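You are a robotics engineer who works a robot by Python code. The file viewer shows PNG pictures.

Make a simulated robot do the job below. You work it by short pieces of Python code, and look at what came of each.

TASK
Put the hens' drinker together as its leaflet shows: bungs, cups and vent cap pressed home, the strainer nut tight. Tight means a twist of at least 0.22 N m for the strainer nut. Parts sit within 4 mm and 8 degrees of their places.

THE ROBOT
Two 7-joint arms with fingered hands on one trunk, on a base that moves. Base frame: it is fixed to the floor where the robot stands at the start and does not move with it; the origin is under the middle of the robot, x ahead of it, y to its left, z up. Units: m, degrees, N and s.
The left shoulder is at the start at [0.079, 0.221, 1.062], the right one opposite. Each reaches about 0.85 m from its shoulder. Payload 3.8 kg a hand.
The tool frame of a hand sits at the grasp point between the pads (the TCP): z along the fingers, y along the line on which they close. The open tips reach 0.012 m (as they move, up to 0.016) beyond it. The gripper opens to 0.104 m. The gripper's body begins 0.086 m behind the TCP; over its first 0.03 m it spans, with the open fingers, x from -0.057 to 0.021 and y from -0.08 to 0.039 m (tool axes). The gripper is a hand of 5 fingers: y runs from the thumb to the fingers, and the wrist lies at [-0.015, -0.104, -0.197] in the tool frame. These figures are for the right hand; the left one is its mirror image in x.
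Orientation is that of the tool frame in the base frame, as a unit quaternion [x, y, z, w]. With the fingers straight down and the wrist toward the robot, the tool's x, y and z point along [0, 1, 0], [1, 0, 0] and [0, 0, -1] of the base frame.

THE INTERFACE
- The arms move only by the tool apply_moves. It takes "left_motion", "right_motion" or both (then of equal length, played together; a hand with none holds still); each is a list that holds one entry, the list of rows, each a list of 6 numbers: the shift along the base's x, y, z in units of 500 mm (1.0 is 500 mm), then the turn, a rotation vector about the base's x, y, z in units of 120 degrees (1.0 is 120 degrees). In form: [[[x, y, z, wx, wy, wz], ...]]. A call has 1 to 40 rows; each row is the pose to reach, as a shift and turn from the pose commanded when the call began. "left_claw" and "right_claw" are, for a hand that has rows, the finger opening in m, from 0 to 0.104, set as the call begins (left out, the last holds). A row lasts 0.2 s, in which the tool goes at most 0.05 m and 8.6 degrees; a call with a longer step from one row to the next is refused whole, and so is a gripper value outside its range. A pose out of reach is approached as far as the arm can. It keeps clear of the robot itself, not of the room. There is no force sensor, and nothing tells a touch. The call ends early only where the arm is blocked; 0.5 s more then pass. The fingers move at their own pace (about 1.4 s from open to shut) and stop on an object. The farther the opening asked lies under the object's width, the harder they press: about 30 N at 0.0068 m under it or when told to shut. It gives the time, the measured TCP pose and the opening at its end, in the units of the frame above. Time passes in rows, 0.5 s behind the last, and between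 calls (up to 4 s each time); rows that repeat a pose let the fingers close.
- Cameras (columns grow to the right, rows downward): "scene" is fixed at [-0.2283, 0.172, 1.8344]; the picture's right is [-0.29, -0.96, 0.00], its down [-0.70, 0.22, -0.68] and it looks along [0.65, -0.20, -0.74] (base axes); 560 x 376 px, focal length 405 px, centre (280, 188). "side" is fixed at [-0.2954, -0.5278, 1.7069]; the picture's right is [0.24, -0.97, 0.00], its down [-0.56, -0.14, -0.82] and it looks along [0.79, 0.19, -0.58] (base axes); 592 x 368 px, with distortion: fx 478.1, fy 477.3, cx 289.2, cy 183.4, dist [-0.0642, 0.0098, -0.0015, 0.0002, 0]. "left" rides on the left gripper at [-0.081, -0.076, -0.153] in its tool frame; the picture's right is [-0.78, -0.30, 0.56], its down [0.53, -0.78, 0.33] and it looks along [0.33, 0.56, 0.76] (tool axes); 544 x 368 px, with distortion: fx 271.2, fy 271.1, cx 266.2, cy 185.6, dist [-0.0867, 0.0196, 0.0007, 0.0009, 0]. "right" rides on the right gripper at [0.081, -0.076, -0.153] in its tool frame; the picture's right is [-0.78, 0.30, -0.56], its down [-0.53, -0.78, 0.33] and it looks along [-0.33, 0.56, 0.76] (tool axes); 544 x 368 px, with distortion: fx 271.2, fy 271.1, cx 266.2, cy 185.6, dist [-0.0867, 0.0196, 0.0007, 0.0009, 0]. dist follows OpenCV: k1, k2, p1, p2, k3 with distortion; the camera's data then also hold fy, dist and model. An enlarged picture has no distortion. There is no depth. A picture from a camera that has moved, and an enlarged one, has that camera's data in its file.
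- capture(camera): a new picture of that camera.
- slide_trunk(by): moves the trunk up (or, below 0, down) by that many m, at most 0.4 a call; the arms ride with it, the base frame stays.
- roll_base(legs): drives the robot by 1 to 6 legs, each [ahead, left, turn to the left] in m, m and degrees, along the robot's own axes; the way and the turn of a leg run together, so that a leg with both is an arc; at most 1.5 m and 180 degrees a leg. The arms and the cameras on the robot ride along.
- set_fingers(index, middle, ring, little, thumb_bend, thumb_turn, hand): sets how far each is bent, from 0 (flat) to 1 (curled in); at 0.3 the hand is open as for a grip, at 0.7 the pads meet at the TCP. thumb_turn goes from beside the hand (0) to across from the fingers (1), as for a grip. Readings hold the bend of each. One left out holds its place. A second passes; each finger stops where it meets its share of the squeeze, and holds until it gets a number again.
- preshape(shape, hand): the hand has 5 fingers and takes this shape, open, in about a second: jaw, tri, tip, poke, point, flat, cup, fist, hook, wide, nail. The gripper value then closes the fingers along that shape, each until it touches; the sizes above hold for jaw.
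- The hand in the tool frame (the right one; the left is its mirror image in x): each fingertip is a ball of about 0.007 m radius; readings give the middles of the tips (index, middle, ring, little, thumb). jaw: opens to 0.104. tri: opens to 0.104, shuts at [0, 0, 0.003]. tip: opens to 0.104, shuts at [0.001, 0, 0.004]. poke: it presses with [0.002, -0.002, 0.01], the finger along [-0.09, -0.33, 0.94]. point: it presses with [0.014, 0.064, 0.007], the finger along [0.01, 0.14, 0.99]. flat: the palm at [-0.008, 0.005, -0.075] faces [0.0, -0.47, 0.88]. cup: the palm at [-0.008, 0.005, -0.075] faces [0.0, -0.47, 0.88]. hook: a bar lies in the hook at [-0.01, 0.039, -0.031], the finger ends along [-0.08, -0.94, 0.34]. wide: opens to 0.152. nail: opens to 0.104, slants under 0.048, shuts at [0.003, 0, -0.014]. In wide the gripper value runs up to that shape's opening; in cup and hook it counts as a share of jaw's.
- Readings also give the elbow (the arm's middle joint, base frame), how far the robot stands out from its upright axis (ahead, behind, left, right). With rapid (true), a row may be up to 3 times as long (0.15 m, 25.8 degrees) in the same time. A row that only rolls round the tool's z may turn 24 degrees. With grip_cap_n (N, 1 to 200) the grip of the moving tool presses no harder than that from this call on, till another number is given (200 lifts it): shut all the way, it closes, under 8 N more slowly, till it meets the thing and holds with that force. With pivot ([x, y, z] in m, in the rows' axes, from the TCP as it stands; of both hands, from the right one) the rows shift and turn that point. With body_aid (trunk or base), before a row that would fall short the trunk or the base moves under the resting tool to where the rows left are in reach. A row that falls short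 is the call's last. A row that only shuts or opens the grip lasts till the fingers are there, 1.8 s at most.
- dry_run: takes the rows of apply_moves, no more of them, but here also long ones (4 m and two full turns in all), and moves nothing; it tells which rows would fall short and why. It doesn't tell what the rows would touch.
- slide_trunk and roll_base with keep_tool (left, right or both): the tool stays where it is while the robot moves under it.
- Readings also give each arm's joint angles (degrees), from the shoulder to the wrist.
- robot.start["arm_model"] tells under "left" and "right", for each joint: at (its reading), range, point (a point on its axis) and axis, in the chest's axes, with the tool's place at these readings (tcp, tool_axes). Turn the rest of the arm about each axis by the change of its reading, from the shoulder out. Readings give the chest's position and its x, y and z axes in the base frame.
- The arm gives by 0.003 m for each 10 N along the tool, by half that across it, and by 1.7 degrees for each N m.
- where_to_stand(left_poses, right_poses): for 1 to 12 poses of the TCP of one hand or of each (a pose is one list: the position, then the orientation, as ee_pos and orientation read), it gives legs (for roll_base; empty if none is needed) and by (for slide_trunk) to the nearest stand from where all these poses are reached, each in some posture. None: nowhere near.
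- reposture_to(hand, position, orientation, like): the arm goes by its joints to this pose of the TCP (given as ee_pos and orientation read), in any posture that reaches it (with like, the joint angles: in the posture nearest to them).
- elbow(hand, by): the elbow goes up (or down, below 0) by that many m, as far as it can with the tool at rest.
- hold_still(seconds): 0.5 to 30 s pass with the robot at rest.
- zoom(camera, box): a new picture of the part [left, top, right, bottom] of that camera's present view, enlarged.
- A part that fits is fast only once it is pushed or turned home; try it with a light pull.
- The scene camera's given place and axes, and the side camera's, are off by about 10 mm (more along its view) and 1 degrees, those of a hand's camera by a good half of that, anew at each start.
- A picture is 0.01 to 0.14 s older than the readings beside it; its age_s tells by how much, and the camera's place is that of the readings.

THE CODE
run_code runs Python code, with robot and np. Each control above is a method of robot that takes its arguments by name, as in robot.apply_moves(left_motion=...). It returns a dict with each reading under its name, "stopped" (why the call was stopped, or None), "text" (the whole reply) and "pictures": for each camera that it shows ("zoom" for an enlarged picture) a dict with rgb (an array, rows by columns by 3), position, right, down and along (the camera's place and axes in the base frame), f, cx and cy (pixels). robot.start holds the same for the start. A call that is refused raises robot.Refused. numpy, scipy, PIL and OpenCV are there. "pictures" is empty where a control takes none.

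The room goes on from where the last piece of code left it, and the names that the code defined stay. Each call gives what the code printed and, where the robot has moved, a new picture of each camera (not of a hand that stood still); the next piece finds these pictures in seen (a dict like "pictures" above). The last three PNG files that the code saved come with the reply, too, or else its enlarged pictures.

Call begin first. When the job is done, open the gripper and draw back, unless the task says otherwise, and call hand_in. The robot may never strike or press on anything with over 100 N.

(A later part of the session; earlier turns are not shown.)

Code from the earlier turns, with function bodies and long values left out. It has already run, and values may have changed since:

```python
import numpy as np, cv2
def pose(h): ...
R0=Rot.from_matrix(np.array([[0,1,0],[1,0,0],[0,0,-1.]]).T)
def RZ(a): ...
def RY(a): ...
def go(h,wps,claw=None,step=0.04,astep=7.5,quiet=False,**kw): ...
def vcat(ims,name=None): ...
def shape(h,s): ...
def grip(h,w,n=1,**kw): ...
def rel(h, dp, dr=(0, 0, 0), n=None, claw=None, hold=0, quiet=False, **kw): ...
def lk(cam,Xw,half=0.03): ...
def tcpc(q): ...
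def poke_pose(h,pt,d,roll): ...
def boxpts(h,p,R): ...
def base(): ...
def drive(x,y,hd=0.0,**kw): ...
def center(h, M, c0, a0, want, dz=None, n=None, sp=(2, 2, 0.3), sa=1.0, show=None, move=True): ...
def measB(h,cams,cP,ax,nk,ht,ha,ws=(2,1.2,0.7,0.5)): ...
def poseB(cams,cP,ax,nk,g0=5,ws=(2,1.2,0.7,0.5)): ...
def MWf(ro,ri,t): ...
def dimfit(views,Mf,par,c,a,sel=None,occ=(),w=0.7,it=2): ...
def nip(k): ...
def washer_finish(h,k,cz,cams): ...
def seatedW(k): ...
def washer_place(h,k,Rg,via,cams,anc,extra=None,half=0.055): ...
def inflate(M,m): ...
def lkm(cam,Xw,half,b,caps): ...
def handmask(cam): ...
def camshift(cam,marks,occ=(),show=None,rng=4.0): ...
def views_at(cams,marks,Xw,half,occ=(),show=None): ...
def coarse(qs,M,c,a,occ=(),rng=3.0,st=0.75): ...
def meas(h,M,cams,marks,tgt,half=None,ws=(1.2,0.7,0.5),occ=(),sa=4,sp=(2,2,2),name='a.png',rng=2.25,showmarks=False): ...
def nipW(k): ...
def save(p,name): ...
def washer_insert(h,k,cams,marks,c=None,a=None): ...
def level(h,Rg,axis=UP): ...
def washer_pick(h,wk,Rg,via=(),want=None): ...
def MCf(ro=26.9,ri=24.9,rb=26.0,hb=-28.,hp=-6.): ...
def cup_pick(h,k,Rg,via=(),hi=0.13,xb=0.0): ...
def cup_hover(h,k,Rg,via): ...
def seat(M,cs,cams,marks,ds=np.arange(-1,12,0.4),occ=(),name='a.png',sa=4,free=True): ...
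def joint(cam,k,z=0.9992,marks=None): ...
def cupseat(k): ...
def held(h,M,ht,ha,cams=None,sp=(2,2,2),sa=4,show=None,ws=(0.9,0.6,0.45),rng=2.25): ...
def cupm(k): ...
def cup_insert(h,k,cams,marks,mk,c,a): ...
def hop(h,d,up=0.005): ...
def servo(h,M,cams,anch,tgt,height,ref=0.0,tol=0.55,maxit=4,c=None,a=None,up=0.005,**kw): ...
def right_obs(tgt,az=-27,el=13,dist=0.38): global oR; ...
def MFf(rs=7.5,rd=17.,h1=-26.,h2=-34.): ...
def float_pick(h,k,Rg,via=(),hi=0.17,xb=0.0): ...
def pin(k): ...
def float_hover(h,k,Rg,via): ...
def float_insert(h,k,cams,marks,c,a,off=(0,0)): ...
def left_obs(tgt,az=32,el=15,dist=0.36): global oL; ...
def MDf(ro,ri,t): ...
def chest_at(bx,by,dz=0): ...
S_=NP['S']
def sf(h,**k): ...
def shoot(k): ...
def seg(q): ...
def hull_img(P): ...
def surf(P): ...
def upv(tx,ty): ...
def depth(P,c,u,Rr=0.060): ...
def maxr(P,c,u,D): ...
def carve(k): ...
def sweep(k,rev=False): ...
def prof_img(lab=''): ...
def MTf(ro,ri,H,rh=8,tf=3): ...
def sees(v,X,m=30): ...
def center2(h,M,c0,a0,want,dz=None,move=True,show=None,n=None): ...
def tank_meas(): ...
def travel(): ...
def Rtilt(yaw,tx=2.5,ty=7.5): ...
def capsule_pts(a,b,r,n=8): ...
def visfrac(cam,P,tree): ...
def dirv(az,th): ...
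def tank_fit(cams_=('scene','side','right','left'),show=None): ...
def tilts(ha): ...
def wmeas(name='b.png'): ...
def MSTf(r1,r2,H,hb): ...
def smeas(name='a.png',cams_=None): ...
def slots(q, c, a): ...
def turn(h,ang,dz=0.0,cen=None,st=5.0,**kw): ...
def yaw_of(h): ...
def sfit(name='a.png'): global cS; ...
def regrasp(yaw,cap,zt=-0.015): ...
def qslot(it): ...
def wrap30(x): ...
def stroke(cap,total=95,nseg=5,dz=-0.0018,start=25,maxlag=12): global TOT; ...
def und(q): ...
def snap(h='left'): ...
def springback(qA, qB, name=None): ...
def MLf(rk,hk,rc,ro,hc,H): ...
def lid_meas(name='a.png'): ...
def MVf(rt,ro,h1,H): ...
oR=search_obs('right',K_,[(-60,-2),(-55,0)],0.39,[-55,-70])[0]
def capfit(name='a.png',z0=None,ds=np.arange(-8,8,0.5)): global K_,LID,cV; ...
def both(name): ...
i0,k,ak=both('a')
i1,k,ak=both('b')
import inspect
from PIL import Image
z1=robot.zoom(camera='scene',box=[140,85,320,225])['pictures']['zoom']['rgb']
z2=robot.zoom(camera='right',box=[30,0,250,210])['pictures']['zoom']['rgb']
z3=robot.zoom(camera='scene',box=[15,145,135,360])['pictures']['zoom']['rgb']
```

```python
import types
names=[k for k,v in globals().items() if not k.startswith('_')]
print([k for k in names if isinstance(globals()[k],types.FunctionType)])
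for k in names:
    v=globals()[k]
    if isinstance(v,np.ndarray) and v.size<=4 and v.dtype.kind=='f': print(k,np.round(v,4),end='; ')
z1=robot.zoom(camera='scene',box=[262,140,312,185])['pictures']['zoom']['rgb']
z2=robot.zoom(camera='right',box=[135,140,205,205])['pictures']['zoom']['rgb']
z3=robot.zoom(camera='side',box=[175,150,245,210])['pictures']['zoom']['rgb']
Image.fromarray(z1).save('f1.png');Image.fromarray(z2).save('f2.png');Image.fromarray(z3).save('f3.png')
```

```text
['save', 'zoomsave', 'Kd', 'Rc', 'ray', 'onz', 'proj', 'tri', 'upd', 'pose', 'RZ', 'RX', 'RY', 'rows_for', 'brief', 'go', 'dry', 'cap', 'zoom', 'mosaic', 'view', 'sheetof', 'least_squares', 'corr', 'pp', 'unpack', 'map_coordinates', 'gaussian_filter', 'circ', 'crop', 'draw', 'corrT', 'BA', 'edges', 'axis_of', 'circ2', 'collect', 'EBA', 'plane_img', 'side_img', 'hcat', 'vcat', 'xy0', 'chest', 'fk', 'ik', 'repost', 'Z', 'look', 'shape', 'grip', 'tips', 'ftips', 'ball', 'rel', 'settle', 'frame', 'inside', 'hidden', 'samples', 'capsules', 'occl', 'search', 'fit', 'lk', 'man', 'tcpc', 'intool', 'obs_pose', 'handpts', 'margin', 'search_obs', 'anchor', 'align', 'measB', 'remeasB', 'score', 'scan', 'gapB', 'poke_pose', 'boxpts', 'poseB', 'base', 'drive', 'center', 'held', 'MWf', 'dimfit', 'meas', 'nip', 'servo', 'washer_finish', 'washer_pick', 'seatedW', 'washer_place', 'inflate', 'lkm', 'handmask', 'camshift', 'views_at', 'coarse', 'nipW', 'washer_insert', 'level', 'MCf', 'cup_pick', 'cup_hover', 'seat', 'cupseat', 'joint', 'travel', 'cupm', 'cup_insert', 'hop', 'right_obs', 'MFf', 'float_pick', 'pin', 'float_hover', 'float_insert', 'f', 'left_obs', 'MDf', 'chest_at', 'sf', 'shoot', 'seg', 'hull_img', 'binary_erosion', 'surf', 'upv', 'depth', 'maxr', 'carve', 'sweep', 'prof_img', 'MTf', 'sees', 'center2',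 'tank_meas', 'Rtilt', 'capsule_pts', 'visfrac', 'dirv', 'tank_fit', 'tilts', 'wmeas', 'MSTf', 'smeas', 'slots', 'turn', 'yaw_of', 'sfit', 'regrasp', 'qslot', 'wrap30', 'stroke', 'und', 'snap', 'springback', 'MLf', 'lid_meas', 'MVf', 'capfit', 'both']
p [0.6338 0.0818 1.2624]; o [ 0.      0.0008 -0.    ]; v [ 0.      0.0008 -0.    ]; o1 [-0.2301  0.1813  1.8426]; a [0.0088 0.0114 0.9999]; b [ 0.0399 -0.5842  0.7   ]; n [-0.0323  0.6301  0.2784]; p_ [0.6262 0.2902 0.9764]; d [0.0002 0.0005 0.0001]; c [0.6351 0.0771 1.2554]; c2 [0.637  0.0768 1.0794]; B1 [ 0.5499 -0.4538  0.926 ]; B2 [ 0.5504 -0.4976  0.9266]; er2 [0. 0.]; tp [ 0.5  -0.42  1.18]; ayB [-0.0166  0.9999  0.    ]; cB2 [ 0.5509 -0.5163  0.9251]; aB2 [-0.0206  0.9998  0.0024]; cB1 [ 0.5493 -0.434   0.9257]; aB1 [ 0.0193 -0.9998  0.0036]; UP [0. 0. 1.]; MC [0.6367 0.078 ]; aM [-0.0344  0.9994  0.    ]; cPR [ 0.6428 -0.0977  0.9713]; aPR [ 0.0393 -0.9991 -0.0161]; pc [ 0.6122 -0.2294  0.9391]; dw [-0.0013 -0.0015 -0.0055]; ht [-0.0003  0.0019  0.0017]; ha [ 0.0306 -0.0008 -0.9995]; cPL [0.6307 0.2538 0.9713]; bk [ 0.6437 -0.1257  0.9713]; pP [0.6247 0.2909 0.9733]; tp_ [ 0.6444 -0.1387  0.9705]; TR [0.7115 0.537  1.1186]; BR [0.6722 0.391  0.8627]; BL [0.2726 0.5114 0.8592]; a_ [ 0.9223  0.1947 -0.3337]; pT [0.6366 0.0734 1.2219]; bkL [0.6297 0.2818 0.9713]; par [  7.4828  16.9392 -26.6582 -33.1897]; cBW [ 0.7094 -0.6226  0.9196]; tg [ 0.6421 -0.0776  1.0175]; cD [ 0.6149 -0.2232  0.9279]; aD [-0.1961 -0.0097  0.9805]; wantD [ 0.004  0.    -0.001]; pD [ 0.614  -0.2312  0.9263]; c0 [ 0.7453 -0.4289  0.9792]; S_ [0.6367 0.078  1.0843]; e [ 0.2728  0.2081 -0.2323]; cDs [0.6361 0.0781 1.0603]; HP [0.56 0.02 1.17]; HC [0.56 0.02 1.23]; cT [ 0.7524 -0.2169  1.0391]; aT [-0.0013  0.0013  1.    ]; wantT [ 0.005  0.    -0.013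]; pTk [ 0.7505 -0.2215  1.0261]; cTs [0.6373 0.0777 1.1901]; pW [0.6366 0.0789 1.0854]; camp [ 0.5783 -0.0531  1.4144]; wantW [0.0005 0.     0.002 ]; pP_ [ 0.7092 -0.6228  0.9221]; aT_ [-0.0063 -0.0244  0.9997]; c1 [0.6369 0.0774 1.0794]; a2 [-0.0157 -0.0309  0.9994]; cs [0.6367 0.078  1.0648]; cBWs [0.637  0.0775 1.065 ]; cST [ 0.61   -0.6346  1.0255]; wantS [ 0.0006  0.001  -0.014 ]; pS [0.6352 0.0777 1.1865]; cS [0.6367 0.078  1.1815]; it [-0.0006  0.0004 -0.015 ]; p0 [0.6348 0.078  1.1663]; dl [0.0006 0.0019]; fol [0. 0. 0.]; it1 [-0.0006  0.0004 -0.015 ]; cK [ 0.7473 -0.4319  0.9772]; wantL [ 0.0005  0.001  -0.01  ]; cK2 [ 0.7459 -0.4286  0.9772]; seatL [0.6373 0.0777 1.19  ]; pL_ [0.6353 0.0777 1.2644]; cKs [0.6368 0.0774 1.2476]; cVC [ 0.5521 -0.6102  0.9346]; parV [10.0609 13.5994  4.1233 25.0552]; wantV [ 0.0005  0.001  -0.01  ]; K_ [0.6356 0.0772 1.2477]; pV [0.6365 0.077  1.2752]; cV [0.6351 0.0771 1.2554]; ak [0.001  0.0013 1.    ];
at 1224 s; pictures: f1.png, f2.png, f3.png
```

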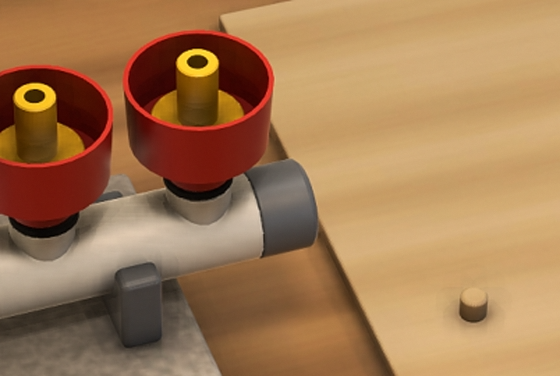

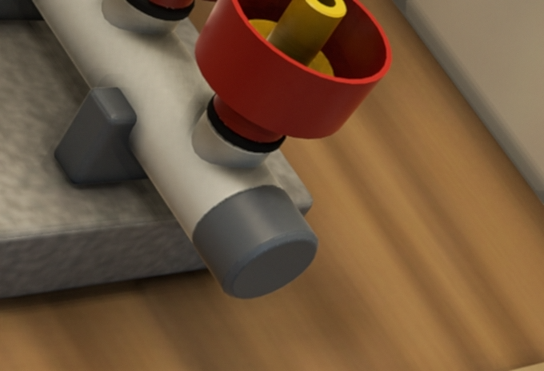

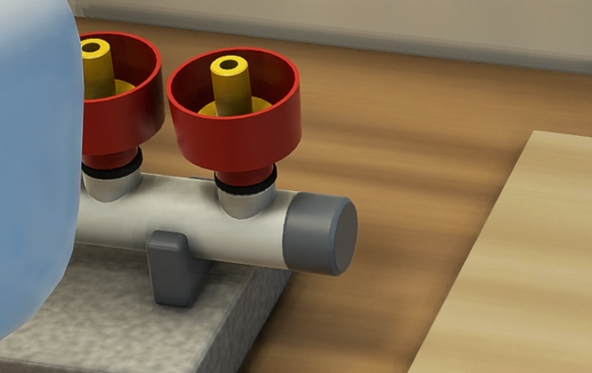

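```python
drive(-0.10,-0.27)
print(base(), pose('left')[0], pose('right')[0])
z1=robot.zoom(camera='scene',box=[150,155,210,205])['pictures']['zoom']['rgb']
z2=robot.zoom(camera='scene',box=[140,85,320,225])['pictures']['zoom']['rgb']
Image.fromarray(z1).save('f1.png');Image.fromarray(z2).save('f2.png')
```

```text
base [-0.0949, -0.2735, 0.4] None L [0.2986, -0.0505, 1.32] R [0.3478, -0.4291, 1.2]
[-0.0949 -0.2735  0.4   ] [ 0.2986 -0.0505  1.32  ] [ 0.3478 -0.4291  1.2   ]
at 1228 s; pictures: scene, right, left, side, f1.png, f2.png
```

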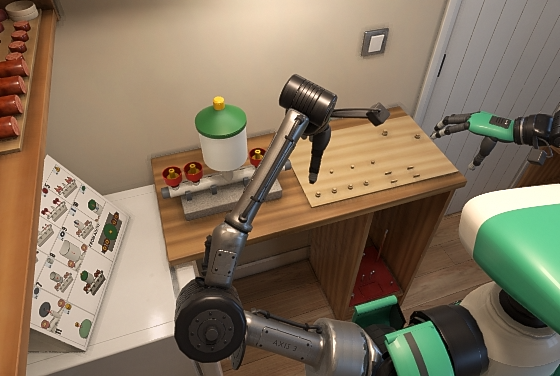

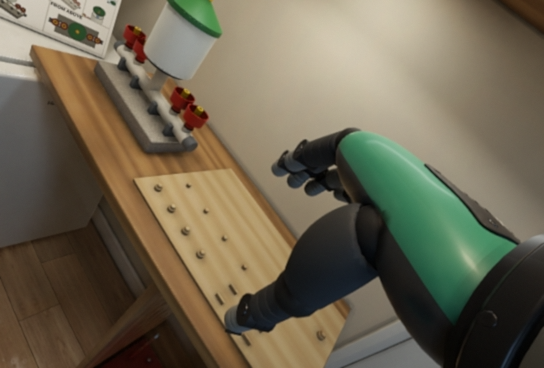

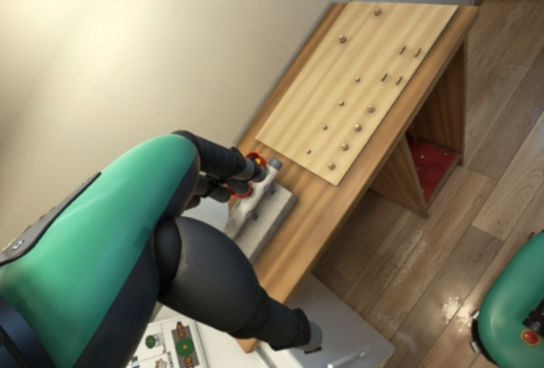

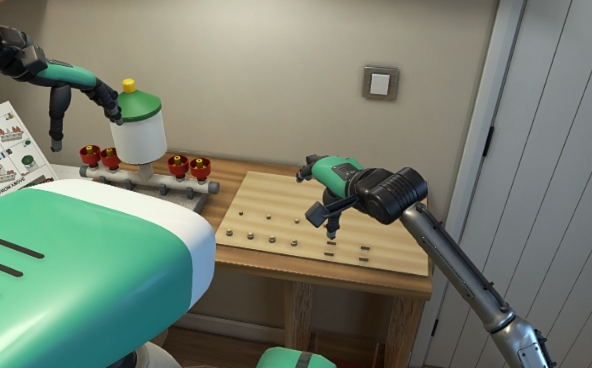

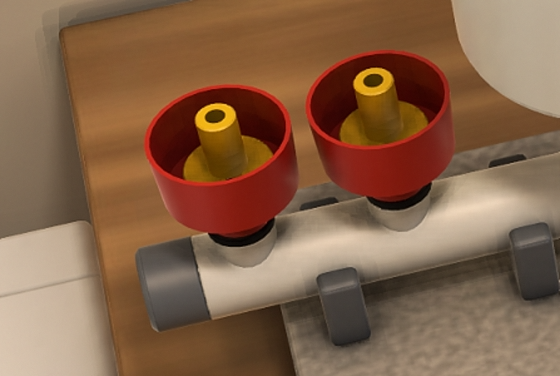

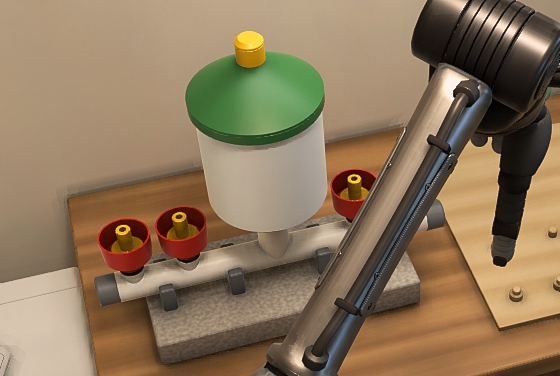

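```python
z1=robot.zoom(camera='side',box=[55,70,245,215])['pictures']['zoom']['rgb']
z2=robot.zoom(camera='side',box=[70,135,140,190])['pictures']['zoom']['rgb']
z3=robot.zoom(camera='side',box=[95,72,170,132])['pictures']['zoom']['rgb']
Image.fromarray(z1).save('f1.png');Image.fromarray(z2).save('f2.png');Image.fromarray(z3).save('f3.png')
```

```text
at 1231 s; pictures: f1.png, f2.png, f3.png
```

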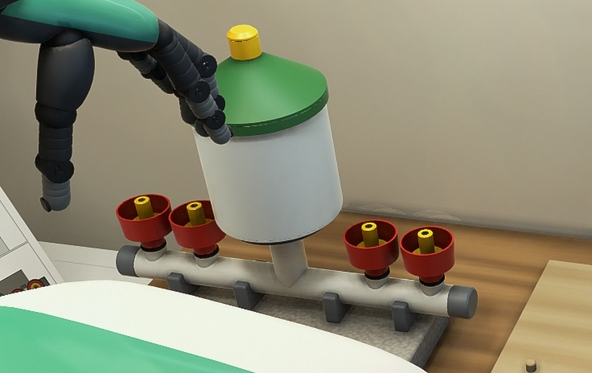

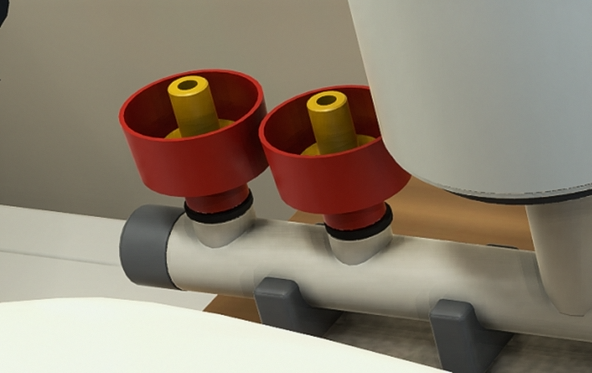

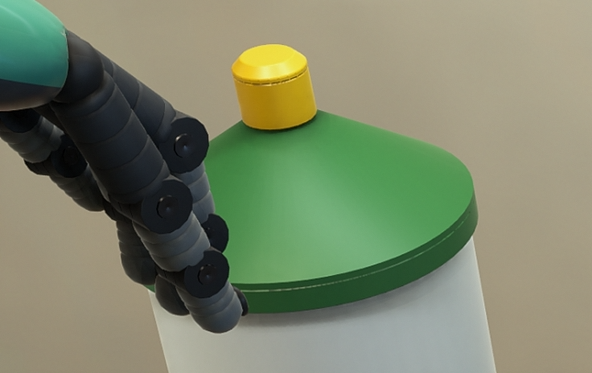

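Request:
hand_in()

```text
Handed in.
```

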